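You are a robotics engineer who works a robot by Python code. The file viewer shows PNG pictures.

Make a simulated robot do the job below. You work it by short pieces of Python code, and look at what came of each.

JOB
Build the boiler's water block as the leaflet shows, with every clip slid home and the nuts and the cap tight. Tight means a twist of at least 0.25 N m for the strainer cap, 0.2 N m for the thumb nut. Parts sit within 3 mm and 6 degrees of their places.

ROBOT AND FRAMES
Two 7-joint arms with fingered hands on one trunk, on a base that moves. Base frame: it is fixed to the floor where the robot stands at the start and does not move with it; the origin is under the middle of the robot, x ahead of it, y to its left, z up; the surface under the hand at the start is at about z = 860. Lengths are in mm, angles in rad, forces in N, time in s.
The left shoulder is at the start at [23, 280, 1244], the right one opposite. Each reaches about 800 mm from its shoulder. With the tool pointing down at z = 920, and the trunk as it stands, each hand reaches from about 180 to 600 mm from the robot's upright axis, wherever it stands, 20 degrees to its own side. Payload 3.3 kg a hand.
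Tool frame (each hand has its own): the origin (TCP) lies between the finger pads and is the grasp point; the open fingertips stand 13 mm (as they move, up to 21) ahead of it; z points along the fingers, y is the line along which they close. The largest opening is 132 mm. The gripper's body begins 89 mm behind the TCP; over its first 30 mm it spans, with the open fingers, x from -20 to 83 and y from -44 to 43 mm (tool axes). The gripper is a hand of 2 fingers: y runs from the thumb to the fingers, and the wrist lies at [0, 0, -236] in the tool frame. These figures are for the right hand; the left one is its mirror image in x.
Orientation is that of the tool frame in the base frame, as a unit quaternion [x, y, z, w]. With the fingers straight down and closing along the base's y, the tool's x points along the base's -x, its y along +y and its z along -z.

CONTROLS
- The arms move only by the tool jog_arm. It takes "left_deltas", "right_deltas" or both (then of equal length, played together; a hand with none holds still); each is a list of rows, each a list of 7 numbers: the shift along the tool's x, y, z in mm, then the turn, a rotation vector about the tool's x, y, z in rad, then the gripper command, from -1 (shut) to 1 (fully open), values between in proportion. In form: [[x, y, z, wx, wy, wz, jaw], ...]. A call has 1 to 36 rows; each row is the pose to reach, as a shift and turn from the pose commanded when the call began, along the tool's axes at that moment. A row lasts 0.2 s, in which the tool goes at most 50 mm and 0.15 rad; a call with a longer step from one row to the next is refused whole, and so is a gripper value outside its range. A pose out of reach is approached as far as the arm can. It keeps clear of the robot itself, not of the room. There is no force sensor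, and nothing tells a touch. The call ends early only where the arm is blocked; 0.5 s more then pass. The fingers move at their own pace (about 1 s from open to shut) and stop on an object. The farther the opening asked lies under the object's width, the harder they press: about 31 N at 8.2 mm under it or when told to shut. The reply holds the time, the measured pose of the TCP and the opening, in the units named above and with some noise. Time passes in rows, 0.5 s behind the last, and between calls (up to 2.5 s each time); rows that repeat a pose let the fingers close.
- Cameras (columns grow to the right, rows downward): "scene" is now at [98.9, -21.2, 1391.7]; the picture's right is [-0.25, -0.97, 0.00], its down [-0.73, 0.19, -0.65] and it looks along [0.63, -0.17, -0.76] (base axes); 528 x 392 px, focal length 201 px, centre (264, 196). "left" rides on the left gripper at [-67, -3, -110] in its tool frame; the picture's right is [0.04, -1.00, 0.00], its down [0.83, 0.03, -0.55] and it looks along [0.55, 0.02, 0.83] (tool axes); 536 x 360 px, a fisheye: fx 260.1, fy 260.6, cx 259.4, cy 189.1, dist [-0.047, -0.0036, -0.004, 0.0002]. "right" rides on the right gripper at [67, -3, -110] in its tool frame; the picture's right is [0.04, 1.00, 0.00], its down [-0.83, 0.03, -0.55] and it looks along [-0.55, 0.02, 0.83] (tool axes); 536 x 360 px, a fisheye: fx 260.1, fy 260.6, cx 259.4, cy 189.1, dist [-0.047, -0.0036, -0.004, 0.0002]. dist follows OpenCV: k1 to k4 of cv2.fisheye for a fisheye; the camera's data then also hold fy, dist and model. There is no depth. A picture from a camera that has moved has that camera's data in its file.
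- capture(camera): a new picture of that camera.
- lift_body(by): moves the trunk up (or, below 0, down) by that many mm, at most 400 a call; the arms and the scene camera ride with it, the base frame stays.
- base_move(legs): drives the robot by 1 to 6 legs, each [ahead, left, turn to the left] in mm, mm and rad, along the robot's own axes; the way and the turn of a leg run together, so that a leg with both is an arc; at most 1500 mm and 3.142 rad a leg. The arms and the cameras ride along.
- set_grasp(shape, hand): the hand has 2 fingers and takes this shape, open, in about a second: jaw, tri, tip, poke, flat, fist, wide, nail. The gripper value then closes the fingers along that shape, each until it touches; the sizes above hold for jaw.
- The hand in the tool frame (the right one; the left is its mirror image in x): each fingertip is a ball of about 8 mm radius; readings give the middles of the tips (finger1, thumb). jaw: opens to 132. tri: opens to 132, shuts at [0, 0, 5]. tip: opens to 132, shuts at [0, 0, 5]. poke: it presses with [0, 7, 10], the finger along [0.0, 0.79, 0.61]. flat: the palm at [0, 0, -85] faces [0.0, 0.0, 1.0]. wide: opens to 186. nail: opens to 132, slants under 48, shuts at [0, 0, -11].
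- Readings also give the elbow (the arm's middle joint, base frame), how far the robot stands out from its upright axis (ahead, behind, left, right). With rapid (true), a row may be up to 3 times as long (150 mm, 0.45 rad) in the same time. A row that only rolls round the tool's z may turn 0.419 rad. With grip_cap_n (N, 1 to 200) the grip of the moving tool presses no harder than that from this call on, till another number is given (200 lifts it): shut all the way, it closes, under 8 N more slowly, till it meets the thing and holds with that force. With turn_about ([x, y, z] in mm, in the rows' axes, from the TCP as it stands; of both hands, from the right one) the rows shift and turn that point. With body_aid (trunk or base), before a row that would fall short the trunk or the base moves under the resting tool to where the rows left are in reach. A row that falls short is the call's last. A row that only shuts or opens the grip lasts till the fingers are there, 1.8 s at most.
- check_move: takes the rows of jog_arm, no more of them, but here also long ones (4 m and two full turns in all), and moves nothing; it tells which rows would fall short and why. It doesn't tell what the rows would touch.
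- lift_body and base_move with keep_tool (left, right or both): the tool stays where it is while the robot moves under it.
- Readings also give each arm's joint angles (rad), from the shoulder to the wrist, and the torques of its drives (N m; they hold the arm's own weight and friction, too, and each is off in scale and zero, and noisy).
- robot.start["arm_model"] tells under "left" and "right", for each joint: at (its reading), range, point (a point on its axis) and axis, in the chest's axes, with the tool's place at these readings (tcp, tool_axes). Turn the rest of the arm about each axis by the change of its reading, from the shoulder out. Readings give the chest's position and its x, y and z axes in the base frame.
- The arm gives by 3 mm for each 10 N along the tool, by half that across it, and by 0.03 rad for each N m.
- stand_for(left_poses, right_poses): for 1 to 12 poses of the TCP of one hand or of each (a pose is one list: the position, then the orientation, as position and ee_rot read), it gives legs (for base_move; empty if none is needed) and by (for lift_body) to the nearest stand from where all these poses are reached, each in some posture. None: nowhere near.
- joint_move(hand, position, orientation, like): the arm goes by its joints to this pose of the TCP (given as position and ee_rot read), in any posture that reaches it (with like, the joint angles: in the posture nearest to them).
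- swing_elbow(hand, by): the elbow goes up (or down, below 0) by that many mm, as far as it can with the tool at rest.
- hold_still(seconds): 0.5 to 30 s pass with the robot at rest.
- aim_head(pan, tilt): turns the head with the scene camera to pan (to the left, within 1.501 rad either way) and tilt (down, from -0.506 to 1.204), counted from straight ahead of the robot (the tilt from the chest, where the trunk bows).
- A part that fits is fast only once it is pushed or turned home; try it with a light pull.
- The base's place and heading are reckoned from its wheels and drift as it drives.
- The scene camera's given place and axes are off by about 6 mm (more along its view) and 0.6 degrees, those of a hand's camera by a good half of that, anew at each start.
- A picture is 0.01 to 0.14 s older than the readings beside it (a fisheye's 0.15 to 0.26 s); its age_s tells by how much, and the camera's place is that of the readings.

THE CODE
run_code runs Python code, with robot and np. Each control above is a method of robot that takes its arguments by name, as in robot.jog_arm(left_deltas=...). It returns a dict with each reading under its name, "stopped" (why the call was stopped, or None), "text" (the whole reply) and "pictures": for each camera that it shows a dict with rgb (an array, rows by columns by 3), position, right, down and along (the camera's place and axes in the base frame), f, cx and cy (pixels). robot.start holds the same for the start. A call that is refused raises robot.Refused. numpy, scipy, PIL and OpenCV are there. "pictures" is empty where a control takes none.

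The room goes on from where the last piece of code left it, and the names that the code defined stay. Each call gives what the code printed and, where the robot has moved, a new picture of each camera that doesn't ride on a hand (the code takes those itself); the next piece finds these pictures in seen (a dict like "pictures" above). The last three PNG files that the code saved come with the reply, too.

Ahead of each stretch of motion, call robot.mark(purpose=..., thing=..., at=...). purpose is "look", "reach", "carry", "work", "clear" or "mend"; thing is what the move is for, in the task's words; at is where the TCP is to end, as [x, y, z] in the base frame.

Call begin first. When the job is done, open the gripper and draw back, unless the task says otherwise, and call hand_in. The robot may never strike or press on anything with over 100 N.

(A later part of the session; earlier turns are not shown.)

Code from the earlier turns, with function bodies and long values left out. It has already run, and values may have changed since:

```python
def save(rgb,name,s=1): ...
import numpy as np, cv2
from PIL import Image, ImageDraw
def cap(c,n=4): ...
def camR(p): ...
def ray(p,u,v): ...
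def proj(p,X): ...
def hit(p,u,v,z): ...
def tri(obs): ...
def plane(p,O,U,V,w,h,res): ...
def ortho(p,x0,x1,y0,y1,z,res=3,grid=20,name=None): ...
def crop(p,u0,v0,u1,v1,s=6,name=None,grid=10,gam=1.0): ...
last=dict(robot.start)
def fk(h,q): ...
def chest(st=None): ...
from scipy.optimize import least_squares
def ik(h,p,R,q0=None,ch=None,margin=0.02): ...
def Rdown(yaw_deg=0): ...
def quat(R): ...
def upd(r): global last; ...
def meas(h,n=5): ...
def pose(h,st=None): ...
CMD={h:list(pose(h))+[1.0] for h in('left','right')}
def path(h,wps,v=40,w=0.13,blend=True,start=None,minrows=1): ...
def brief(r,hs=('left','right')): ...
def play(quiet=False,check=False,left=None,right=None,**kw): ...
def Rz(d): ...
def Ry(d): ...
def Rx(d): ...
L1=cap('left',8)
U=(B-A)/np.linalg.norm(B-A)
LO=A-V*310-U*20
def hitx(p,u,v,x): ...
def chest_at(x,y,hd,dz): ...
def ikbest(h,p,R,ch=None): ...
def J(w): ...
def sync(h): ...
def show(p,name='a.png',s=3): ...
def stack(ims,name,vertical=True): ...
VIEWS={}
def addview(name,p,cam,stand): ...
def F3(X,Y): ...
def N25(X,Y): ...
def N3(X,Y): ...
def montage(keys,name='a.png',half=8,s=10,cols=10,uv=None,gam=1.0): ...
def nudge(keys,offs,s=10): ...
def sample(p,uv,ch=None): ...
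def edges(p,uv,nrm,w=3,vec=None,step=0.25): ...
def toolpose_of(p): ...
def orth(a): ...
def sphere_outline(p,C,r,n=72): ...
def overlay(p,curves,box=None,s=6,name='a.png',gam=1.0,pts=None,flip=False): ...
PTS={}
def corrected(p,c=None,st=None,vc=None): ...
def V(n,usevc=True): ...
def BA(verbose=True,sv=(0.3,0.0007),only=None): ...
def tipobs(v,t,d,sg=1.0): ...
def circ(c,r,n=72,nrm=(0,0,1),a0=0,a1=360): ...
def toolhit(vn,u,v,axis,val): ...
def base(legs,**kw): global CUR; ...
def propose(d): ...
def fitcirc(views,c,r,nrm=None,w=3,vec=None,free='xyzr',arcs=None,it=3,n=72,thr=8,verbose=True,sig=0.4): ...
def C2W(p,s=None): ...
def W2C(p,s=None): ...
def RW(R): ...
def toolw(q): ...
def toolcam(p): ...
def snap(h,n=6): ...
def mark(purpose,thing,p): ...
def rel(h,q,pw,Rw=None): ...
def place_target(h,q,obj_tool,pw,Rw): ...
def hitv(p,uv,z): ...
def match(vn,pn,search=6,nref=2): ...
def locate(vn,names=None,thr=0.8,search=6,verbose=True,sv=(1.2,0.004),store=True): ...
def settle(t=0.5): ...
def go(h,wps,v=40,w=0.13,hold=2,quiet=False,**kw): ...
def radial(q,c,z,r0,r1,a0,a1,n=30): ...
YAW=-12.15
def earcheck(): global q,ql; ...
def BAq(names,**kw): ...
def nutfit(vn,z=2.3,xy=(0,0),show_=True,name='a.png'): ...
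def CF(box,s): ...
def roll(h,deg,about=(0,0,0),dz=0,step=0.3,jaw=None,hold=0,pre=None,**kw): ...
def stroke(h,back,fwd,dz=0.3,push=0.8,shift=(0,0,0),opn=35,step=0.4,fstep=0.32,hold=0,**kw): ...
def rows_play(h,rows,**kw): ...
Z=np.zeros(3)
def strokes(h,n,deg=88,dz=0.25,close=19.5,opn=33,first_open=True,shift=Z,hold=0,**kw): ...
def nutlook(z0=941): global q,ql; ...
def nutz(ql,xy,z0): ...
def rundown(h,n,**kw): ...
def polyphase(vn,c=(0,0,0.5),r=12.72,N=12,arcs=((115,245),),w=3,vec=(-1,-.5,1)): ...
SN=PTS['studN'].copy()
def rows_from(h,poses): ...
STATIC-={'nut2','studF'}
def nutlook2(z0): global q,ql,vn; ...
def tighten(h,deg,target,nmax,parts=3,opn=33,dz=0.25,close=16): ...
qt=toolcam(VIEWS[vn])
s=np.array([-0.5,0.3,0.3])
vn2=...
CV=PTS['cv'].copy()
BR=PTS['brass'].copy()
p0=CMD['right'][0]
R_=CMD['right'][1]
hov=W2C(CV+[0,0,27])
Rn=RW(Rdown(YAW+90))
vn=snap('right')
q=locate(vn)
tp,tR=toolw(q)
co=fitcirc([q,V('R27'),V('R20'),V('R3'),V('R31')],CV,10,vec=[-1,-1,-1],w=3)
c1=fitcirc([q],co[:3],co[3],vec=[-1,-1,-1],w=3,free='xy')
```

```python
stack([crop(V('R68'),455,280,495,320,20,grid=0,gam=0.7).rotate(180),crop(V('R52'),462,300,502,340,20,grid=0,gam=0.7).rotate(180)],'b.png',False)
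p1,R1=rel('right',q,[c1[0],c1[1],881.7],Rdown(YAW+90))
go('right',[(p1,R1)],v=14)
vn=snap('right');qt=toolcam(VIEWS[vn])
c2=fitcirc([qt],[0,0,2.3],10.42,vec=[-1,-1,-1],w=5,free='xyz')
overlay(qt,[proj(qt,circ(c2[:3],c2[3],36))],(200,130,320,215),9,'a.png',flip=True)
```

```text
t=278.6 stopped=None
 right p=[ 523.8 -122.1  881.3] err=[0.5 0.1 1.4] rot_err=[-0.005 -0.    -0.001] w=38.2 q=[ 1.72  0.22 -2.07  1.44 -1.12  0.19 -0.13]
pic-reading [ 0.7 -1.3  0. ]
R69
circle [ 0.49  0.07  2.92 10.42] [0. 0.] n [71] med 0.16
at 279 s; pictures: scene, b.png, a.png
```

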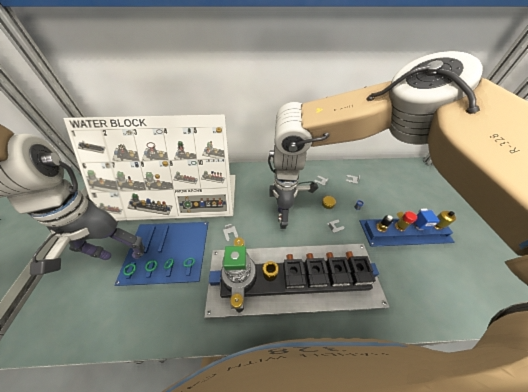

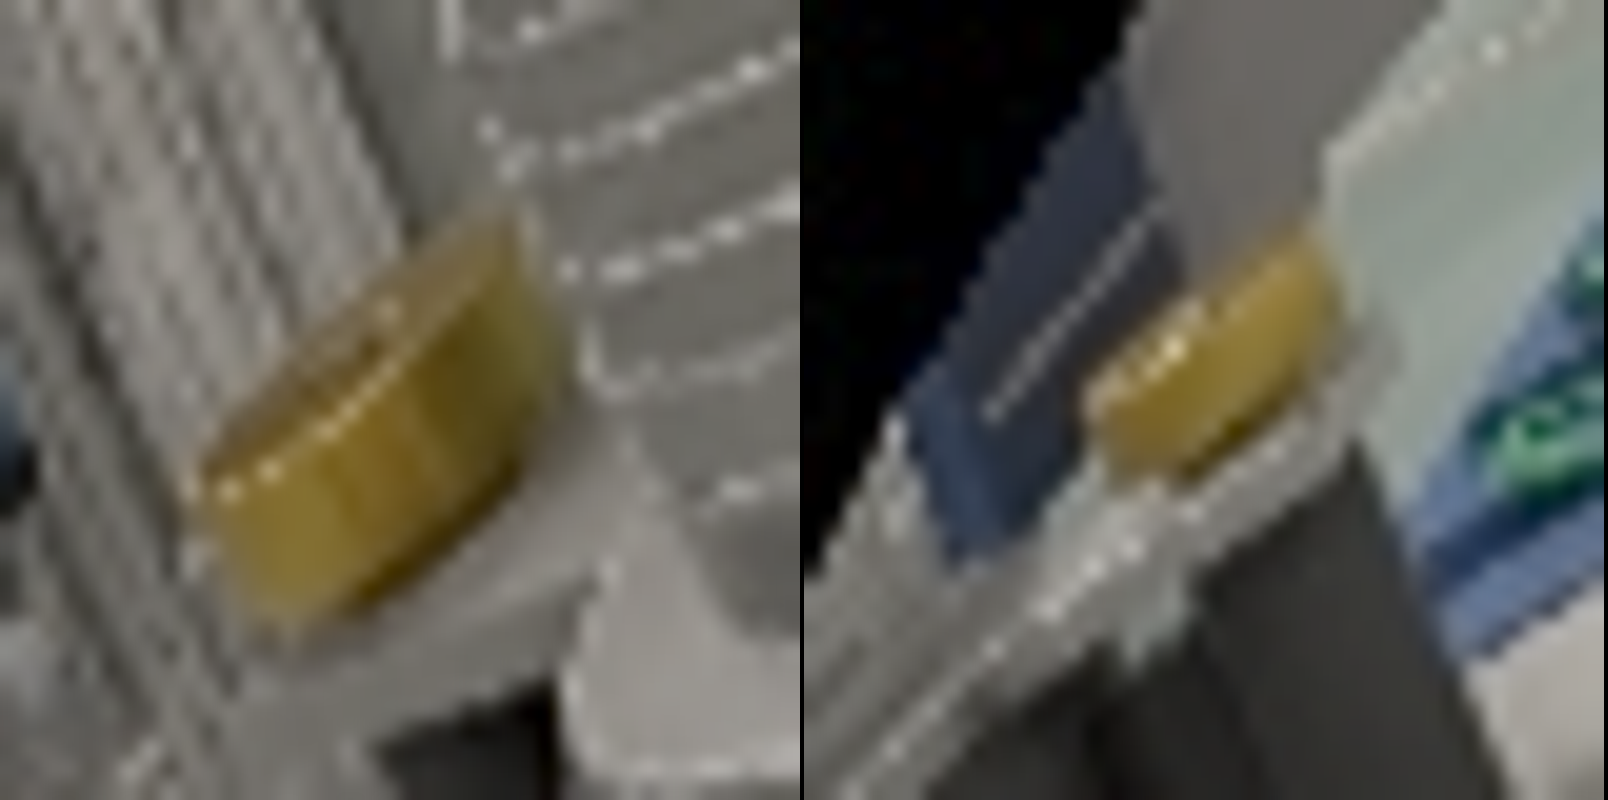

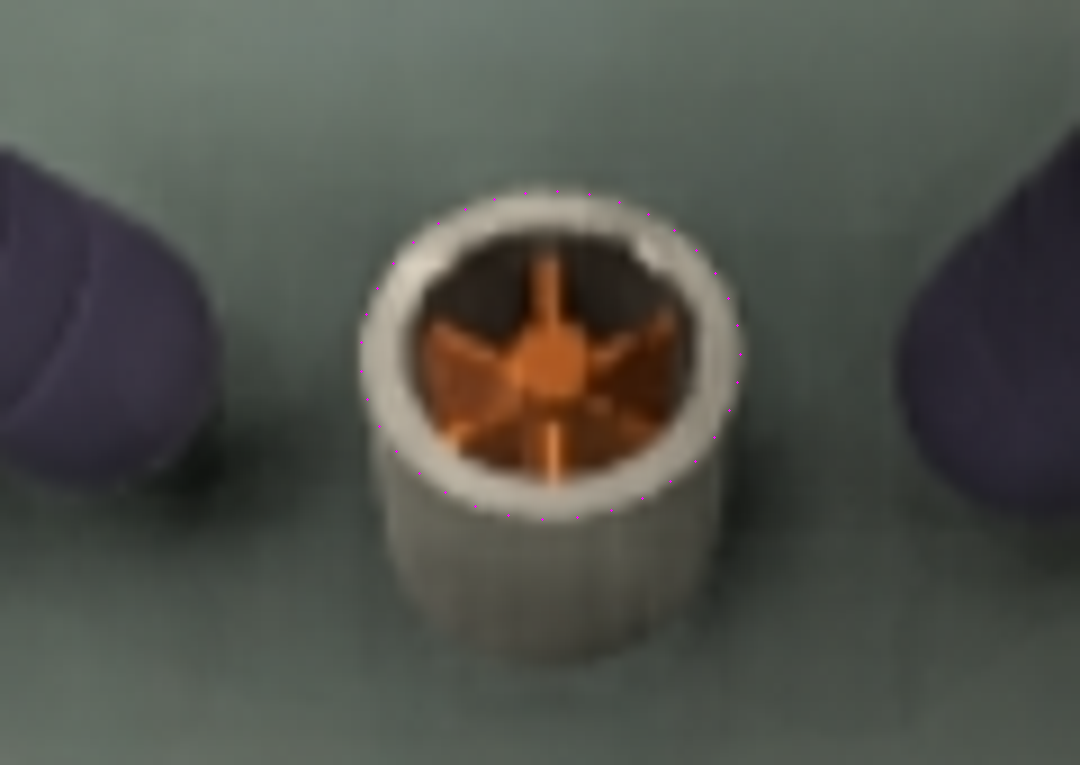

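```python
def grip(h,shift,cap,pre=None,lo=0,hi=200):
    R1=CMD[h][1];p1=CMD[h][0]+R1@np.array(shift,float)
    play(**{h:[[p1,R1,CMD[h][2]]]*(1 if np.any(shift) else 0)+[[p1,R1,-1]]*2},grip_cap_n=cap)
    print(last[h+'_fingertips']);assert lo<last[h+'_width']<hi
    return p1
p1=grip('right',[0.5,-0.2,0.6],8,lo=15,hi=24)
STATIC-={'cv'}
over=W2C(BR+[0,0,28])
mark('carry','check valve',W2C(BR+[0,0,14]))
go('right',[(p1+[-5,0,45],),(over+[70,-45,10],),(over+[8,-10,8],),(over,)],v=35)
vn=snap('right');q=locate(vn);tp,tR=toolw(q);print(tp,tR[:,2]);show(q,'b.png')
qt=toolcam(VIEWS[vn]);c2=fitcirc([qt],[0,0,2.3],10.42,vec=[-1,-1,-1],w=5,free='xyz',arcs=[[(-60,60),(120,240)]])
bo=fitcirc([q],BR,17.2,free='xy',w=4,arcs=[[(170,350)]],vec=[-1,-1,0])
print(tp+tR@c2[:3],BR)
overlay(q,[proj(qt,circ(c2[:3],c2[3],36)),proj(qt,circ(c2[:3]+[0,0,19],10.2,36)),proj(q,circ(BR,17.2,48)),proj(q,circ(BR,11,48))],(210,100,310,205),10,'a.png',flip=True)
```

```text
t=280.4 stopped=None
 right p=[ 523.9 -122.1  881.6] err=[0.5 0.7 2.3] rot_err=[-0.004 -0.002 -0.001] w=15.9 q=[ 1.72  0.22 -2.07  1.44 -1.12  0.19 -0.13]
[[0.8, 13.5, 4.6], [-0.2, -17.0, 4.0]]
t=282.8 stopped=None
 right p=[360.8 -38.3 960.4] err=[ 0.4 -0.2  2.7] rot_err=[-0.006 -0.003 -0.001] w=15.4 q=[ 1.91  0.08 -1.8   2.13 -1.23  0.16  0.69]
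pic-reading [-2.5 -0.6  0.2]
R70
too few {}
[358.538 -37.698 960.477] [ 0.003  0.001 -1.   ]
circle [ 0.44 -1.03  1.95 10.42] [0. 0.] n [48] med 0.2
circle [358.53 -38.62 929.68  17.2 ] [0. 0.] n [25] med 0.41
[359.455 -38.347 958.524] [359.41  -37.205 929.685]
at 283 s; pictures: scene, b.png, a.png
```

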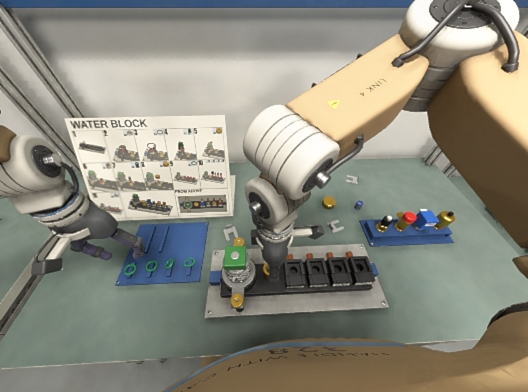

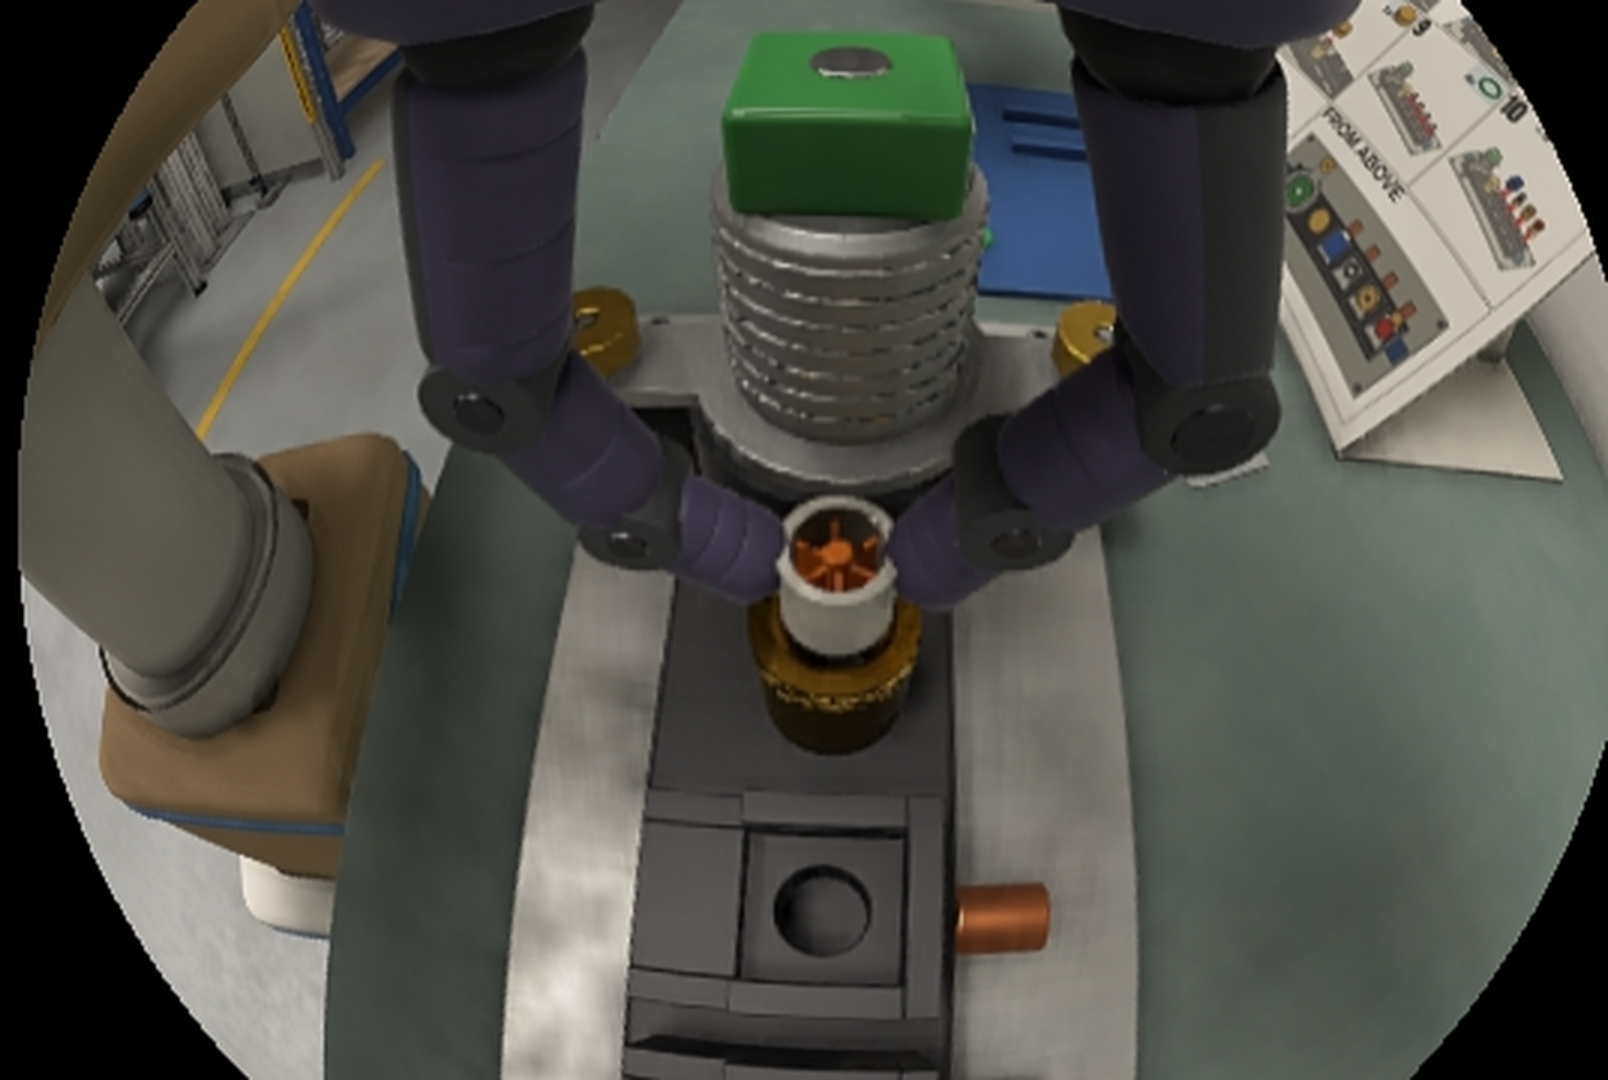

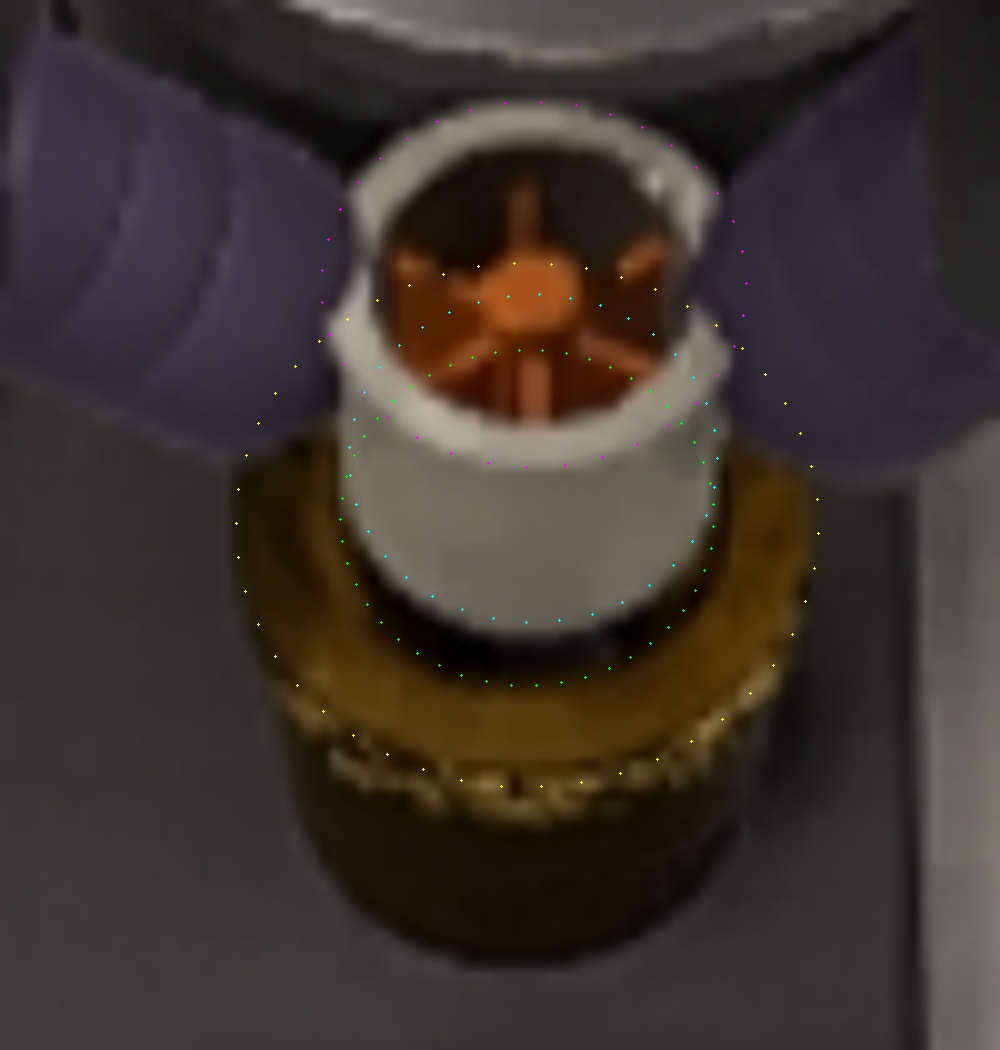

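```python
p0=CMD['right'][0]
go('right',[(p0+[0,1.4,-5],),(p0+[0,1.4,-16.3],)],v=4.5,hold=1)
vn=snap('right');q=V(vn);tp,tR=toolw(q);print(tp,last['right_joint torques'])
qt=toolcam(VIEWS[vn]);c2=fitcirc([qt],[0.4,-1,2],10.42,vec=[-1,-1,-1],w=5,free='xyz',arcs=[[(-60,60),(120,240)]])
overlay(q,[proj(q,circ(BR,17.2,48))],(210,110,310,205),10,'a.png',flip=True)
```

```text
t=284.3 stopped=None
 right p=[360.6 -35.8 946.3] err=[0.2 0.9 4.9] rot_err=[-0.005 -0.    -0.001] w=15.9 q=[ 1.87  0.06 -1.83  2.11 -1.22  0.11  0.67]
pic-reading [-1.  -1.5  0. ]
R71
[359.122 -35.649 946.305] [9.76, 2.24, 4.04, -0.48, 0.16, -0.28, 0.01]
circle [ 0.28 -1.31  2.12 10.42] [0. 0.] n [48] med 0.22
at 284 s; pictures: scene, a.png
```

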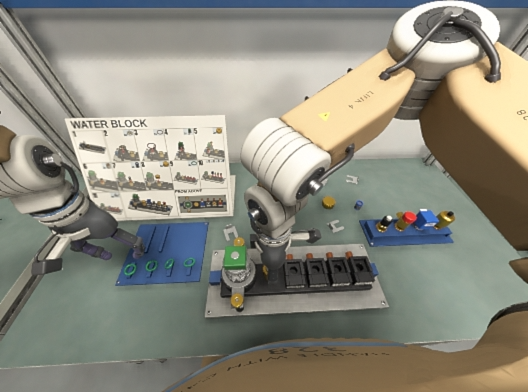

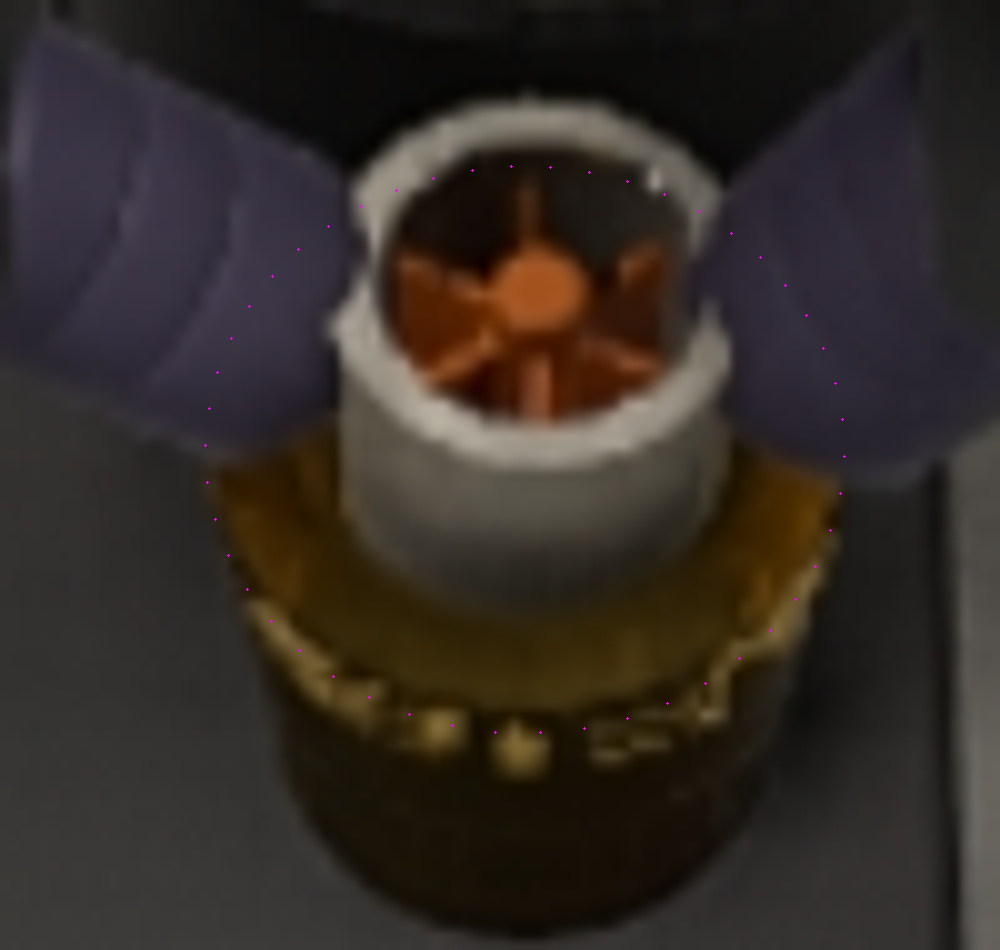

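```python
p0=CMD['right'][0];R_=CMD['right'][1]
play(right=[[p0+[0,-0.4,-1],R_,-1],[p0+[0,-0.4,-1.5],R_,-1]],grip_cap_n=3);print(last['right_joint torques'])
play(right=[[CMD['right'][0],R_,J(30)]]*2)
vn=snap('right');q=V(vn);tp,tR=toolw(q);print(tp,last['right_joint torques'])
overlay(q,[proj(q,circ(BR,17.2,48))],(210,110,310,205),10,'a.png',flip=True,gam=0.7)
```

```text
t=285.2 stopped=None
 right p=[360.7 -35.9 945.9] err=[0.3 1.2 6. ] rot_err=[-0.002  0.005 -0.001] w=17.5 q=[ 1.87  0.07 -1.83  2.11 -1.22  0.11  0.67]
[9.44, 1.75, 2.89, -0.28, -0.3, -0.25, -0.01]
t=286.7 stopped=None
 right p=[358.  -37.7 943. ] err=[-2.4 -0.6  3.1] rot_err=[-0.005  0.002 -0.001] w=30.8 q=[ 1.86  0.06 -1.84  2.12 -1.22  0.1   0.68]
pic-reading [ 1.6 -1.6 -1.2]
R72
[357.81  -37.607 942.379] [11.07, 1.38, 4.85, 0.14, -0.03, -0.09, 0.03]
at 287 s; pictures: scene, a.png
```

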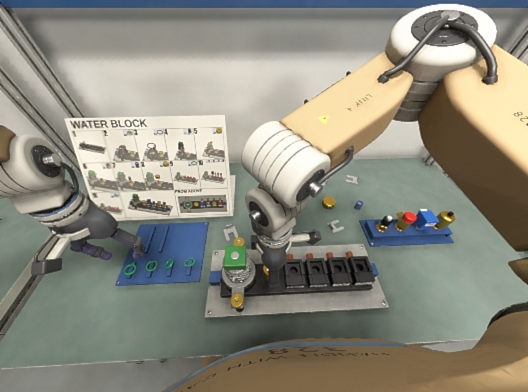

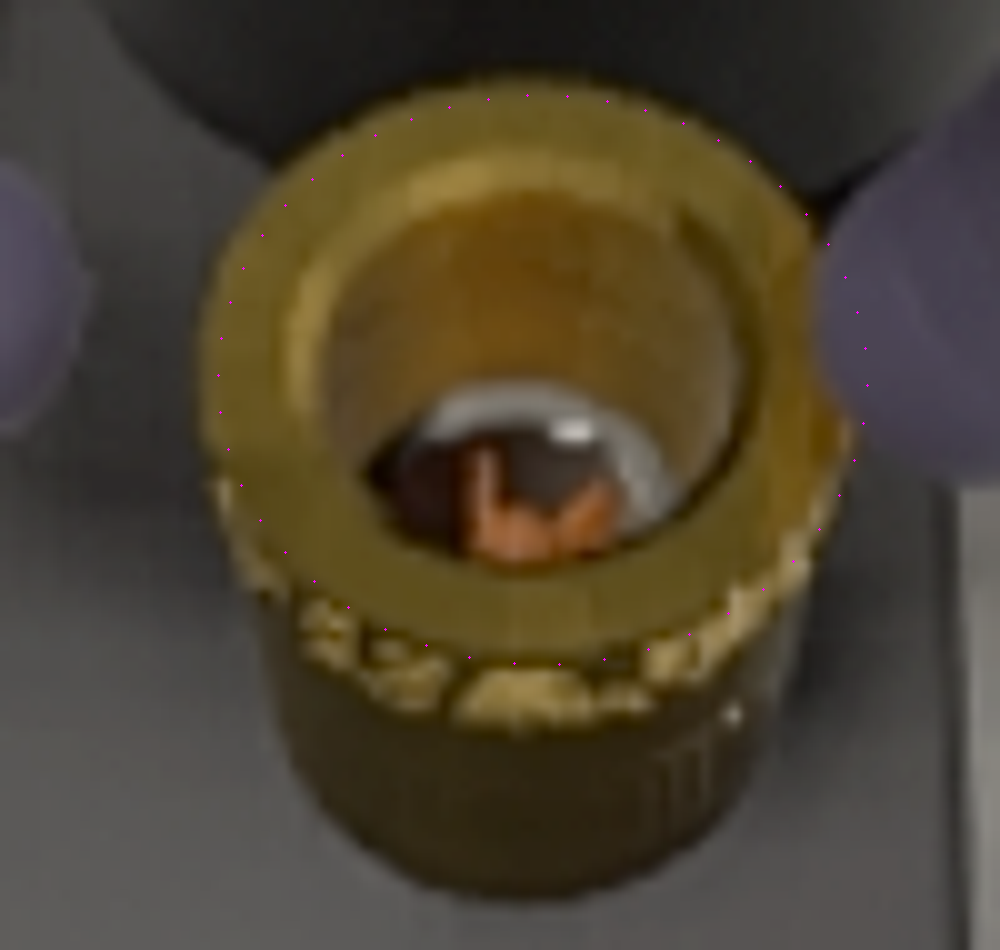

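```python
ST=PTS['str'].copy()
p0=CMD['right'][0]
mark('reach','strainer',W2C(ST+[0,0,2]))
hov=W2C(ST+[0,0,26]);Rn=RW(Rdown(YAW+90))
go('right',[(p0+[2,-5,25],),(p0+[70,-130,35],None,J(38)),(hov+[-8,30,35],Rn),(hov,Rn)],v=45)
vn=snap('right');q=locate(vn);tp,tR=toolw(q);print(tp,tR[:,2]);show(q,'b.png')
so=fitcirc([q,V('R52'),V('R53'),V('R3'),V('R18')],ST,10,vec=[0,-.3,-1],w=3)
c1=fitcirc([q],so[:3],so[3],vec=[0,-.3,-1],w=3,free='xy');print(tR.T@(c1[:3]-tp))
stack([overlay(q,[proj(q,circ(c1[:3],c1[3],36)),proj(q,circ([*c1[:2],860.3],c1[3],36))],s=14,name=None,flip=True),Image.fromarray(plane(L1,LO+U*170+V_*125,U,V_,45,65,12)) if False else crop(L1,280,95,315,125,14,grid=0).rotate(180)],'a.png',False)
```

```text
t=290.4 stopped=None
 right p=[ 508.6 -384.4  911.8] err=[2.3 0.8 0.4] rot_err=[ 0.  0. -0.] w=36.2 q=[ 1.9   0.85 -2.25  1.5  -1.14  0.23 -0.73]
pic-reading [-1.4 -0.5  0.4]
R73
too few {}
[ 506.979 -383.717  912.016] [ 0.    -0.001 -1.   ]
circle [ 505.   -383.44  887.39   10.34] [0. 0.] n [45, 69, 72, 55, 61] med 0.44
circle [ 505.21 -382.8   887.39   10.34] [0. 0.] n [49] med 0.64
[-0.531  1.927 24.628]
at 290 s; pictures: scene, b.png, a.png
```

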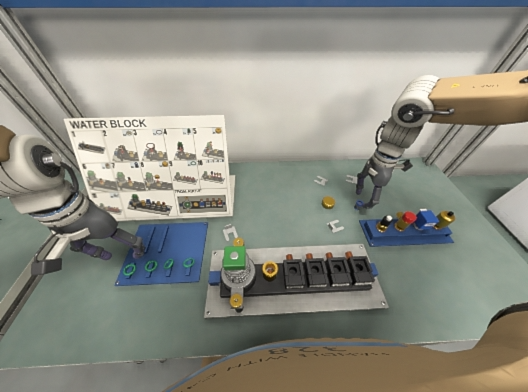

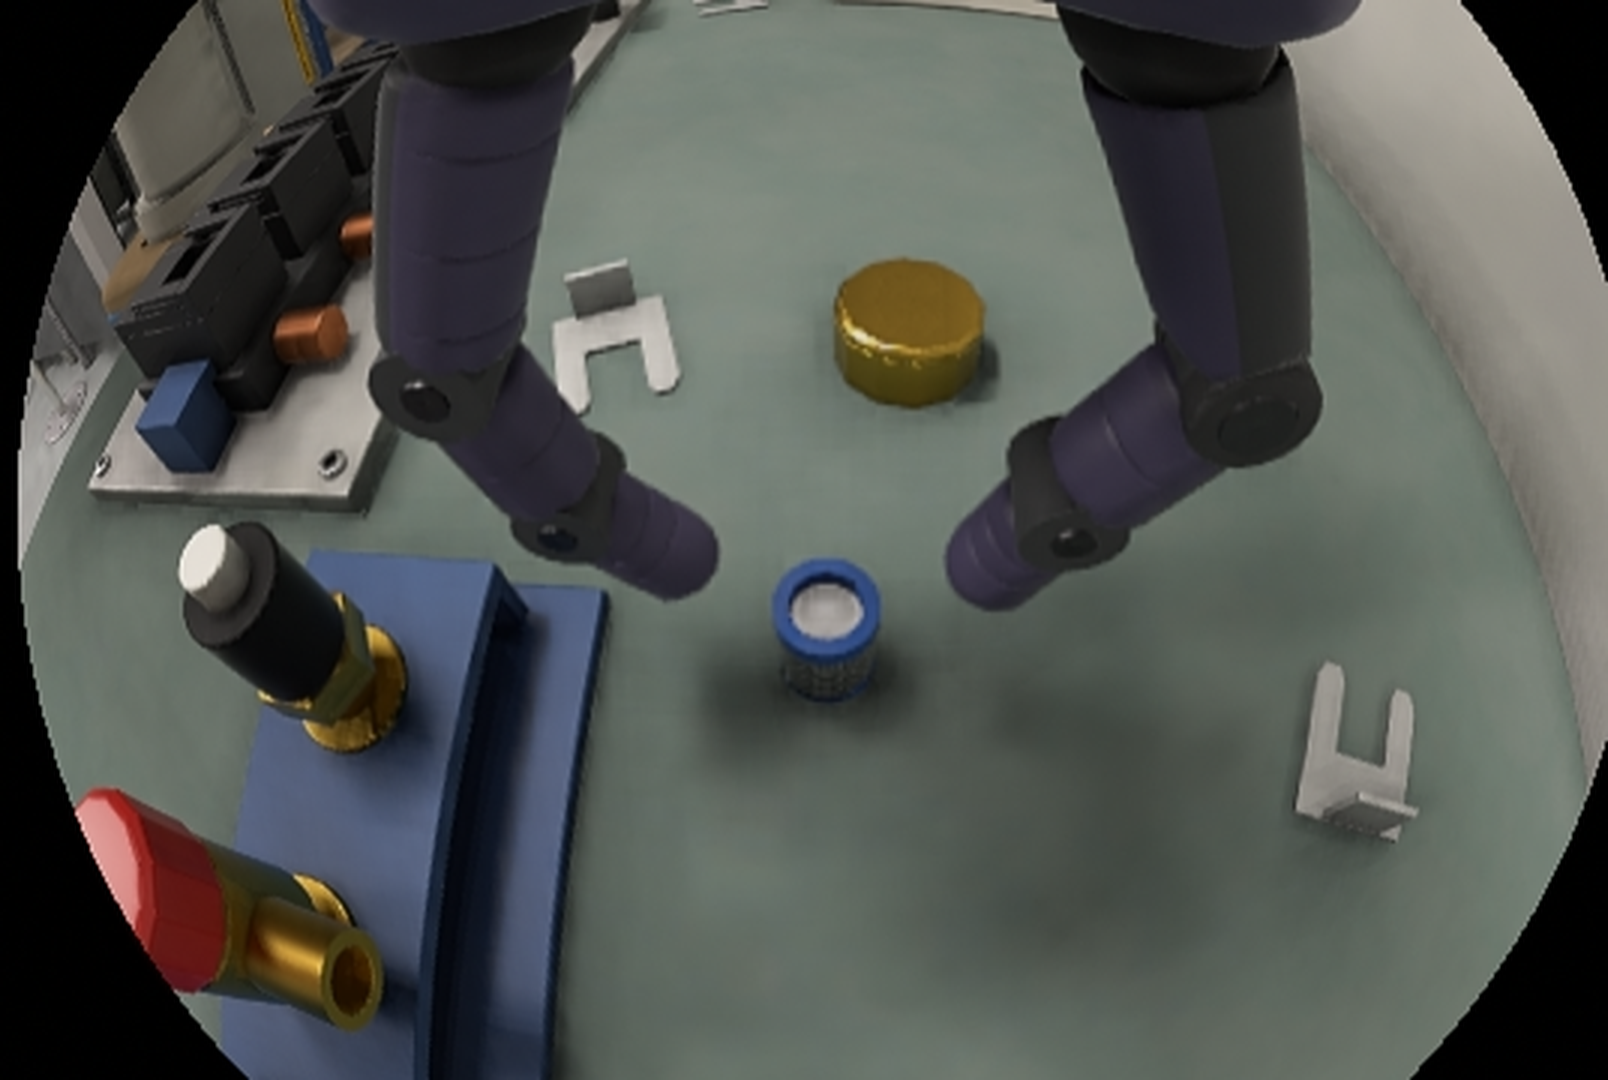

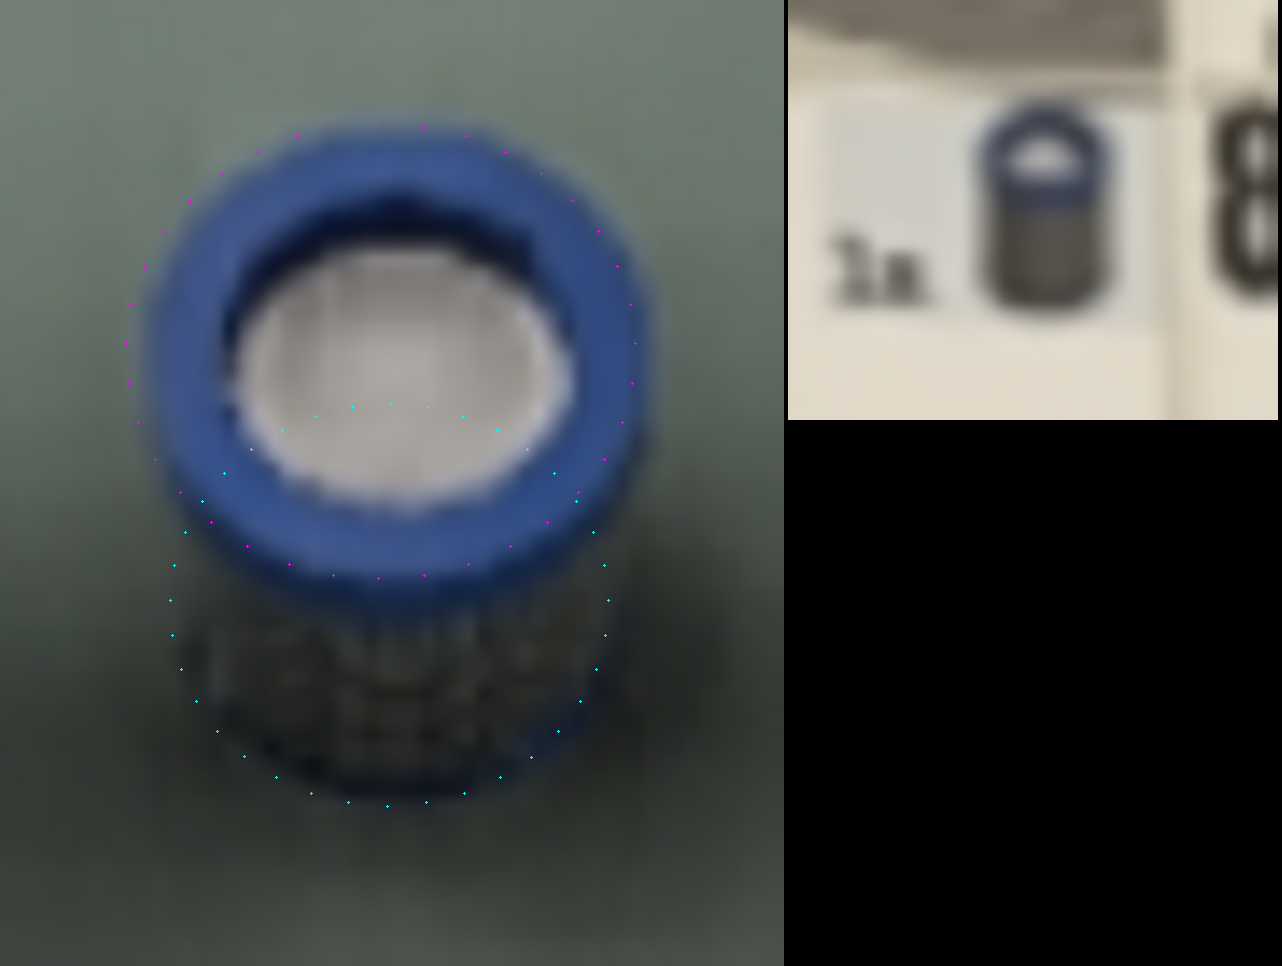

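```python
R1=CMD['right'][1];p1=CMD['right'][0]+R1@[-0.9,1.0,23.0]
go('right',[(p1,)],v=13)
vn=snap('right');qt=toolcam(VIEWS[vn])
c2=fitcirc([qt],[0,0,2.3],10.3,vec=[1,0.6,-1.5],w=5,free='xyz',arcs=[[(70,290)]]);c3=fitcirc([qt],c2[:3],7.1,vec=[-1,-.6,0],w=3,free='xy',arcs=[[(-80,80)]])
overlay(qt,[proj(qt,circ(c[:3],c[3],36)) for c in(c2,c3)],(200,120,320,215),9,'a.png',flip=True)
```

```text
t=292.6 stopped=None
 right p=[ 505.8 -383.6  890.4] err=[0.3 0.5 2. ] rot_err=[ 0.  0. -0.] w=36.2 q=[ 1.8   0.86 -2.17  1.47 -1.14  0.18 -0.75]
pic-reading [-0.1 -0.1 -0.2]
R74
circle [ 1.76  0.27  2.72 10.3 ] [0. 0.] n [44] med 0.11
circle [1.84 0.18 2.72 7.1 ] [0. 0.] n [32] med 0.16
at 293 s; pictures: scene, a.png
```

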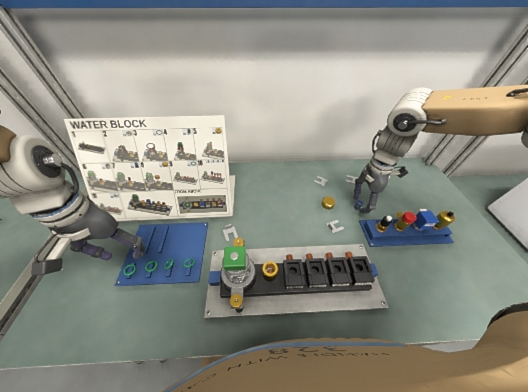

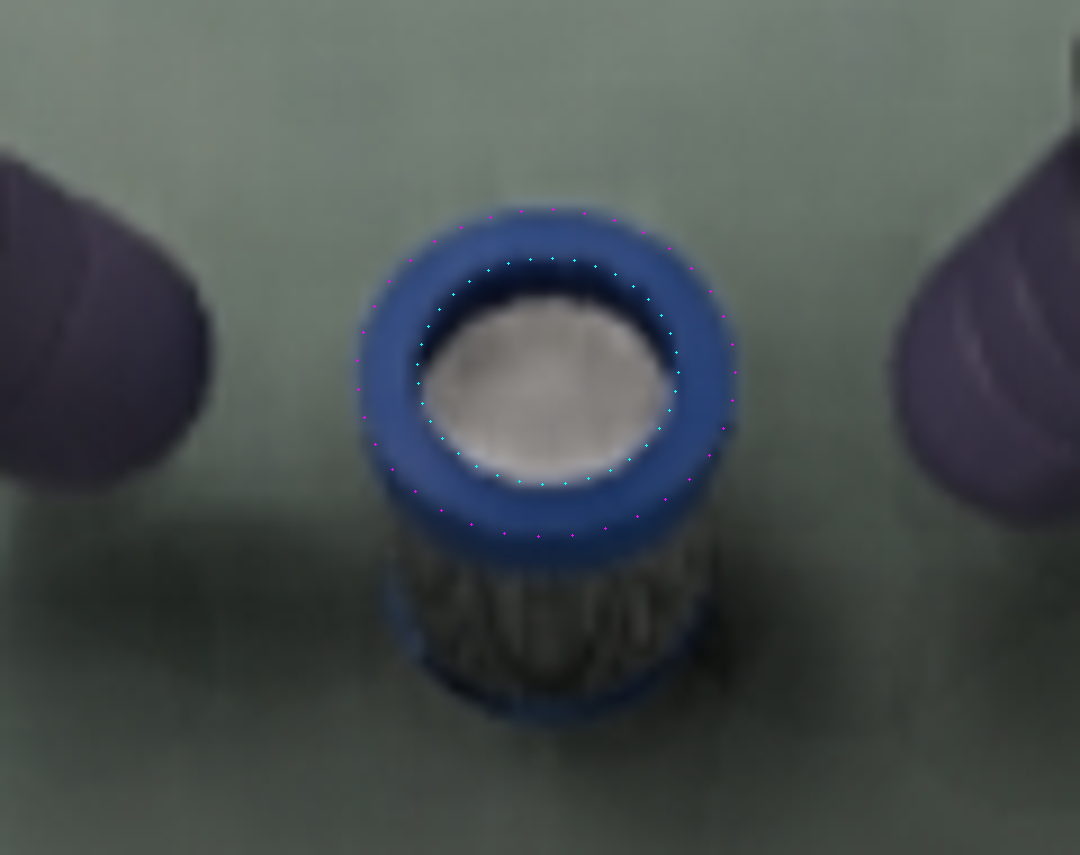

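```python
p1=grip('right',[1.7,0.2,0.3],6,lo=14,hi=24)
STATIC-={'str'}
over=W2C(BR+[0,0,34])+[-0.8,0.8,-1.5]
mark('carry','strainer',W2C(BR+[0,0,15]))
go('right',[(p1+[0,15,55],),(over+[105,-170,22],),(over+[12,-16,10],),(over,)],v=40)
vn=snap('right');q=V(vn);tp,tR=toolw(q);print(tp,tR[:,2])
qt=toolcam(VIEWS[vn]);c2=fitcirc([qt],[0,0,2.3],10.3,vec=[1,0.6,-1.5],w=5,free='xyz',arcs=[[(120,240)]]);c3=fitcirc([qt],c2[:3],7.1,vec=[-1,-.6,0],w=3,free='xy',arcs=[[(-80,80)]])
print(tp+tR@c2[:3],BR)
overlay(q,[proj(qt,circ(c2[:3],c2[3],36)),proj(qt,circ(c2[:3]+[0,0,26.5],10.3,36)),proj(q,circ(BR,17.2,48)),proj(q,circ(BR,11.3,48))],(210,100,310,205),10,'a.png',flip=True,gam=0.7)
```

```text
t=294.3 stopped=None
 right p=[ 505.5 -384.2  890.2] err=[0.6 1.5 2.1] rot_err=[ 0.  0. -0.] w=15.2 q=[ 1.8   0.87 -2.17  1.48 -1.15  0.18 -0.76]
[[1.0, 16.5, 5.0], [-0.3, -16.6, 4.2]]
t=298.1 stopped=None
 right p=[358.4 -38.4 963.5] err=[-1.2 -1.1  1.3] rot_err=[-0.002 -0.001 -0.   ] w=14.1 q=[ 1.92  0.08 -1.81  2.14 -1.22  0.17  0.7 ]
pic-reading [-1.2 -1.8  0.7]
R75
[356.788 -38.417 963.87 ] [ 0.001 -0.002 -1.   ]
circle [ 1.7   0.43 -0.77 10.3 ] [0. 0.] n [24] med 0.2
circle [ 1.04  0.39 -0.77  7.1 ] [0. 0.] n [31] med 0.18
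[356.008 -39.989 964.642] [359.41  -37.205 929.685]
at 298 s; pictures: scene, a.png
```

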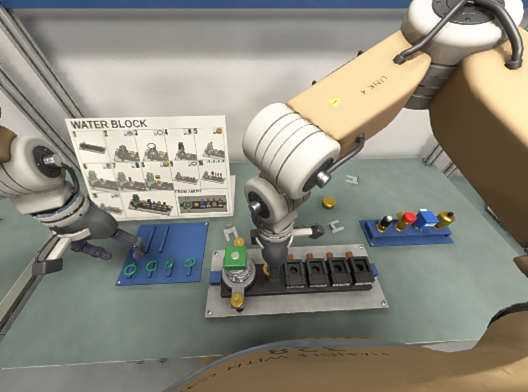

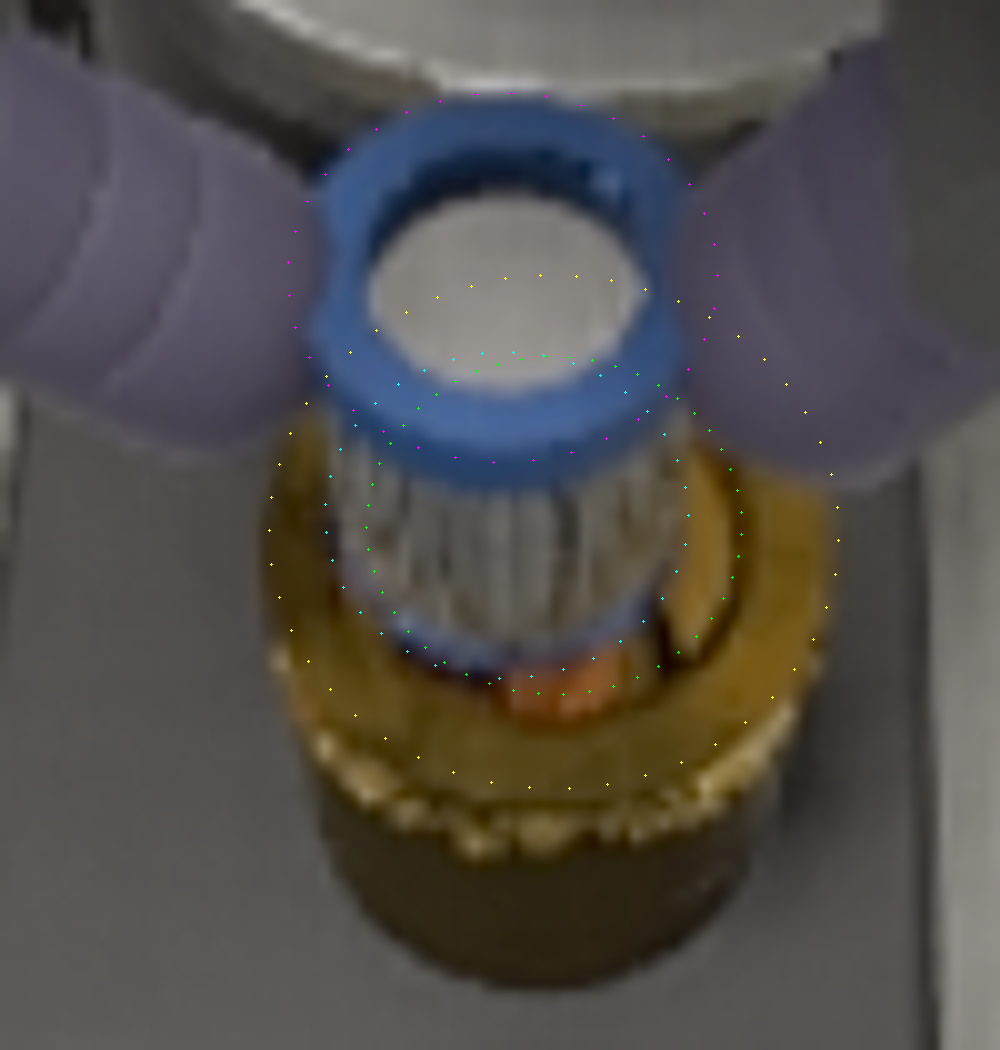

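```python
def fitbody(views,x0,feats,free='xyz',w=3,it=3,thr=6,down=1,prior=None,verbose=True):
    """feats: (r,depth,arcs,vec). x = x,y,z,a,b ; depth runs along down*axis"""
    x=np.r_[x0,np.zeros(5-len(x0))].astype(float);idx=[i for i,ch in enumerate('xyzab') if ch in free]
    def pts(x,f,dr=0,da=0):
        nz=np.array([x[3],x[4],1.]);nz/=np.linalg.norm(nz)
        return np.vstack([circ(x[:3]+down*nz*f[1],f[0]+dr,max(4,int((a1-a0)/5)),nz,a0+da,a1+da-1e-6) for a0,a1 in f[2]])
    for i in range(it):
        D=[]
        for p in views:
            for f in feats:
                uv=proj(p,pts(x,f));tg=proj(p,pts(x,f,0.2))-uv;t2=proj(p,pts(x,f,0,1))-uv
                nr=np.c_[t2[:,1],-t2[:,0]];nr/=np.linalg.norm(nr,axis=1)[:,None];nr*=np.sign((nr*tg).sum(1))[:,None]
                e,g=edges(p,uv,nr,w if i==0 else min(w,2),f[3]);D.append((p,f,e,nr,g>thr))
        def res(y):
            xx=x.copy();xx[idx]=y
            r=[((proj(p,pts(xx,f))-e)*nr).sum(1)[ok] for p,f,e,nr,ok in D]
            return r
        def F(y):
            r=np.concatenate(res(y))
            if prior is not None: r=np.r_[r,(y-np.r_[x0,0,0][idx])*np.array(prior)[idx]]
            return r
        s=least_squares(F,x[idx],loss='cauchy',f_scale=0.4,x_scale=np.array([1,1,1,.05,.05])[idx]);x[idx]=s.x
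    if verbose: print('body',np.round(x[:3],2),np.round(x[3:],3),' '.join('%d:%.2f'%(len(r),np.median(r) if len(r) else 0) for r in res(x[idx])))
    return x,[proj(views[0],pts(x,f)) for f in feats]
SF_=[(10.3,0,[(125,235)],[1,0.6,-1.5]),(7.1,0,[(120,240)],[1,1,1]),(7.1,0,[(-80,80)],[-1,-.6,0]),(7.1,3.6,[(125,235)],[-1,-1,-1]),(10.3,4,[(-45,45)],[1,.7,-1])]
x74,_=fitbody([toolcam(VIEWS['R74'])],[1.8,0.25,2.7],SF_)
x75,cs=fitbody([qt],[0,0.4,3],SF_)
x75b,cs=fitbody([qt],x75,SF_+[(10.3,26.5,[(-40,40)],[.3,0,-1])],free='xyza')
BRF=[(17.2,0,[(135,180),(335,380)],[-1,-.5,1]),(12.2,0,[(225,290)],None),(17.2,40.5,[(215,300)],[1,1,1])]
xb,cb=fitbody([q],BR,BRF,free='xy',down=-1,w=4,thr=3)
for x_ in(x75,x75b): print('bottom',tp+tR@(x_[:3]+26.5*np.array([x_[3],0,1])))
overlay(q,cs+cb,(210,100,310,205),10,'a.png',flip=True,gam=0.7)
```

```text
body [2.05 0.23 2.48] [0. 0.] 22:-0.26 24:-0.11 32:0.18 22:0.54 18:-0.10
body [-0.13  0.42  1.91] [0. 0.] 22:-0.17 23:0.08 32:0.41 19:1.05 17:-0.39
body [-0.01  0.41  1.65] [0.02 0.  ] 22:-0.24 24:0.01 32:0.25 22:0.93 18:-0.39 16:0.12
body [358.63 -38.63 929.68] [0. 0.] 14:-0.01 6:-0.44 17:0.07
bottom [356.431 -38.259 935.459]
bottom [356.306 -38.887 935.723]
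at 298 s; pictures: a.png
```

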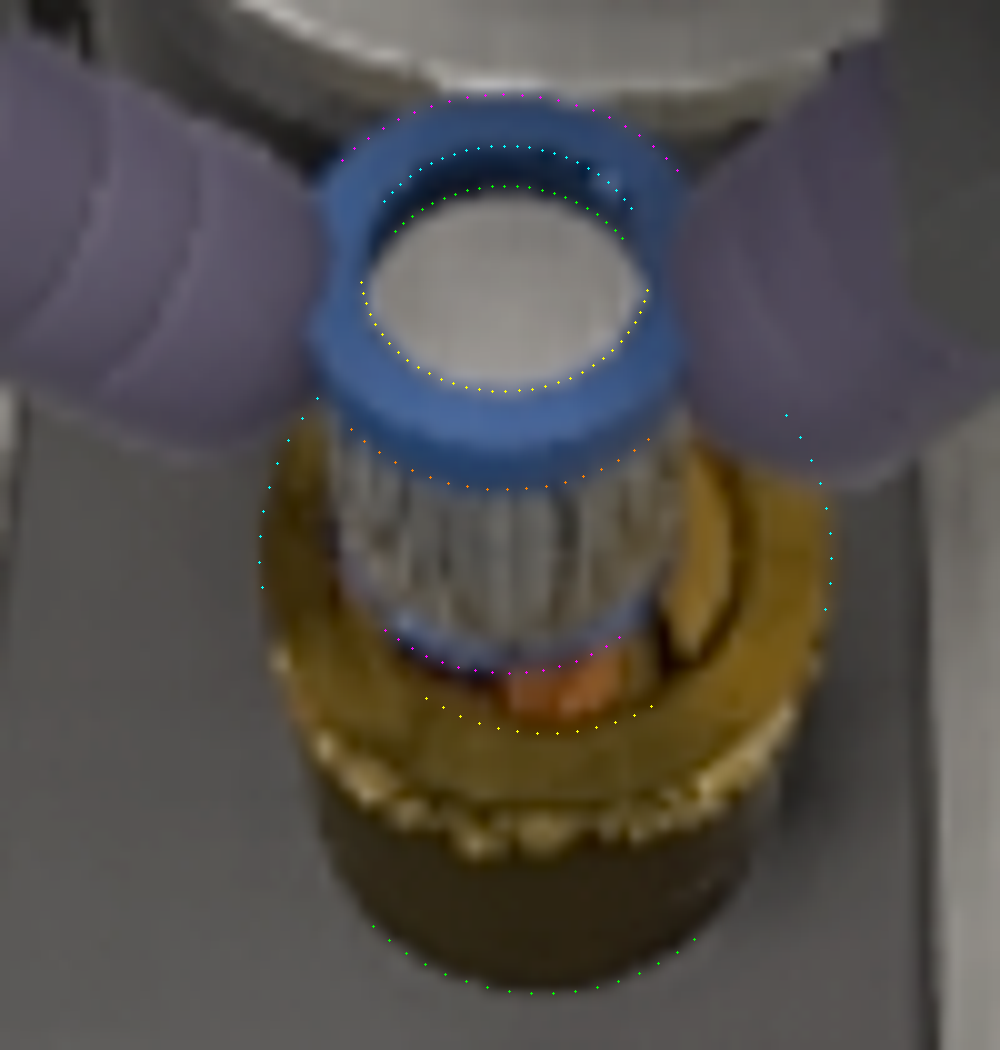

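```python
p0=CMD['right'][0]
go('right',[(p0+[2.3,0.2,-1.5],),(p0+[2.3,0.2,-16.5],)],v=4.5,hold=1)
vn=snap('right');q=V(vn);tp,tR=toolw(q);print(tp,last['right_joint torques'])
qt=toolcam(VIEWS[vn]);x76,cs=fitbody([qt],x75,SF_)
overlay(q,cs,(210,110,310,205),10,'a.png',flip=True,gam=0.7)
```

```text
t=299.6 stopped=None
 right p=[360.8 -36.4 947.2] err=[-1.1  0.7  1.5] rot_err=[-0.001  0.002 -0.   ] w=14.1 q=[ 1.88  0.06 -1.84  2.11 -1.21  0.12  0.67]
pic-reading [ 0.7 -0.7  0.3]
R76
[360.174 -35.867 947.359] [11.34, 2.03, 5.18, 0.0, 0.04, -0.1, 0.03]
body [-1.08  0.58  3.38] [0. 0.] 22:-0.22 24:0.29 32:0.40 15:1.16 18:-0.65
at 300 s; pictures: scene, a.png
```

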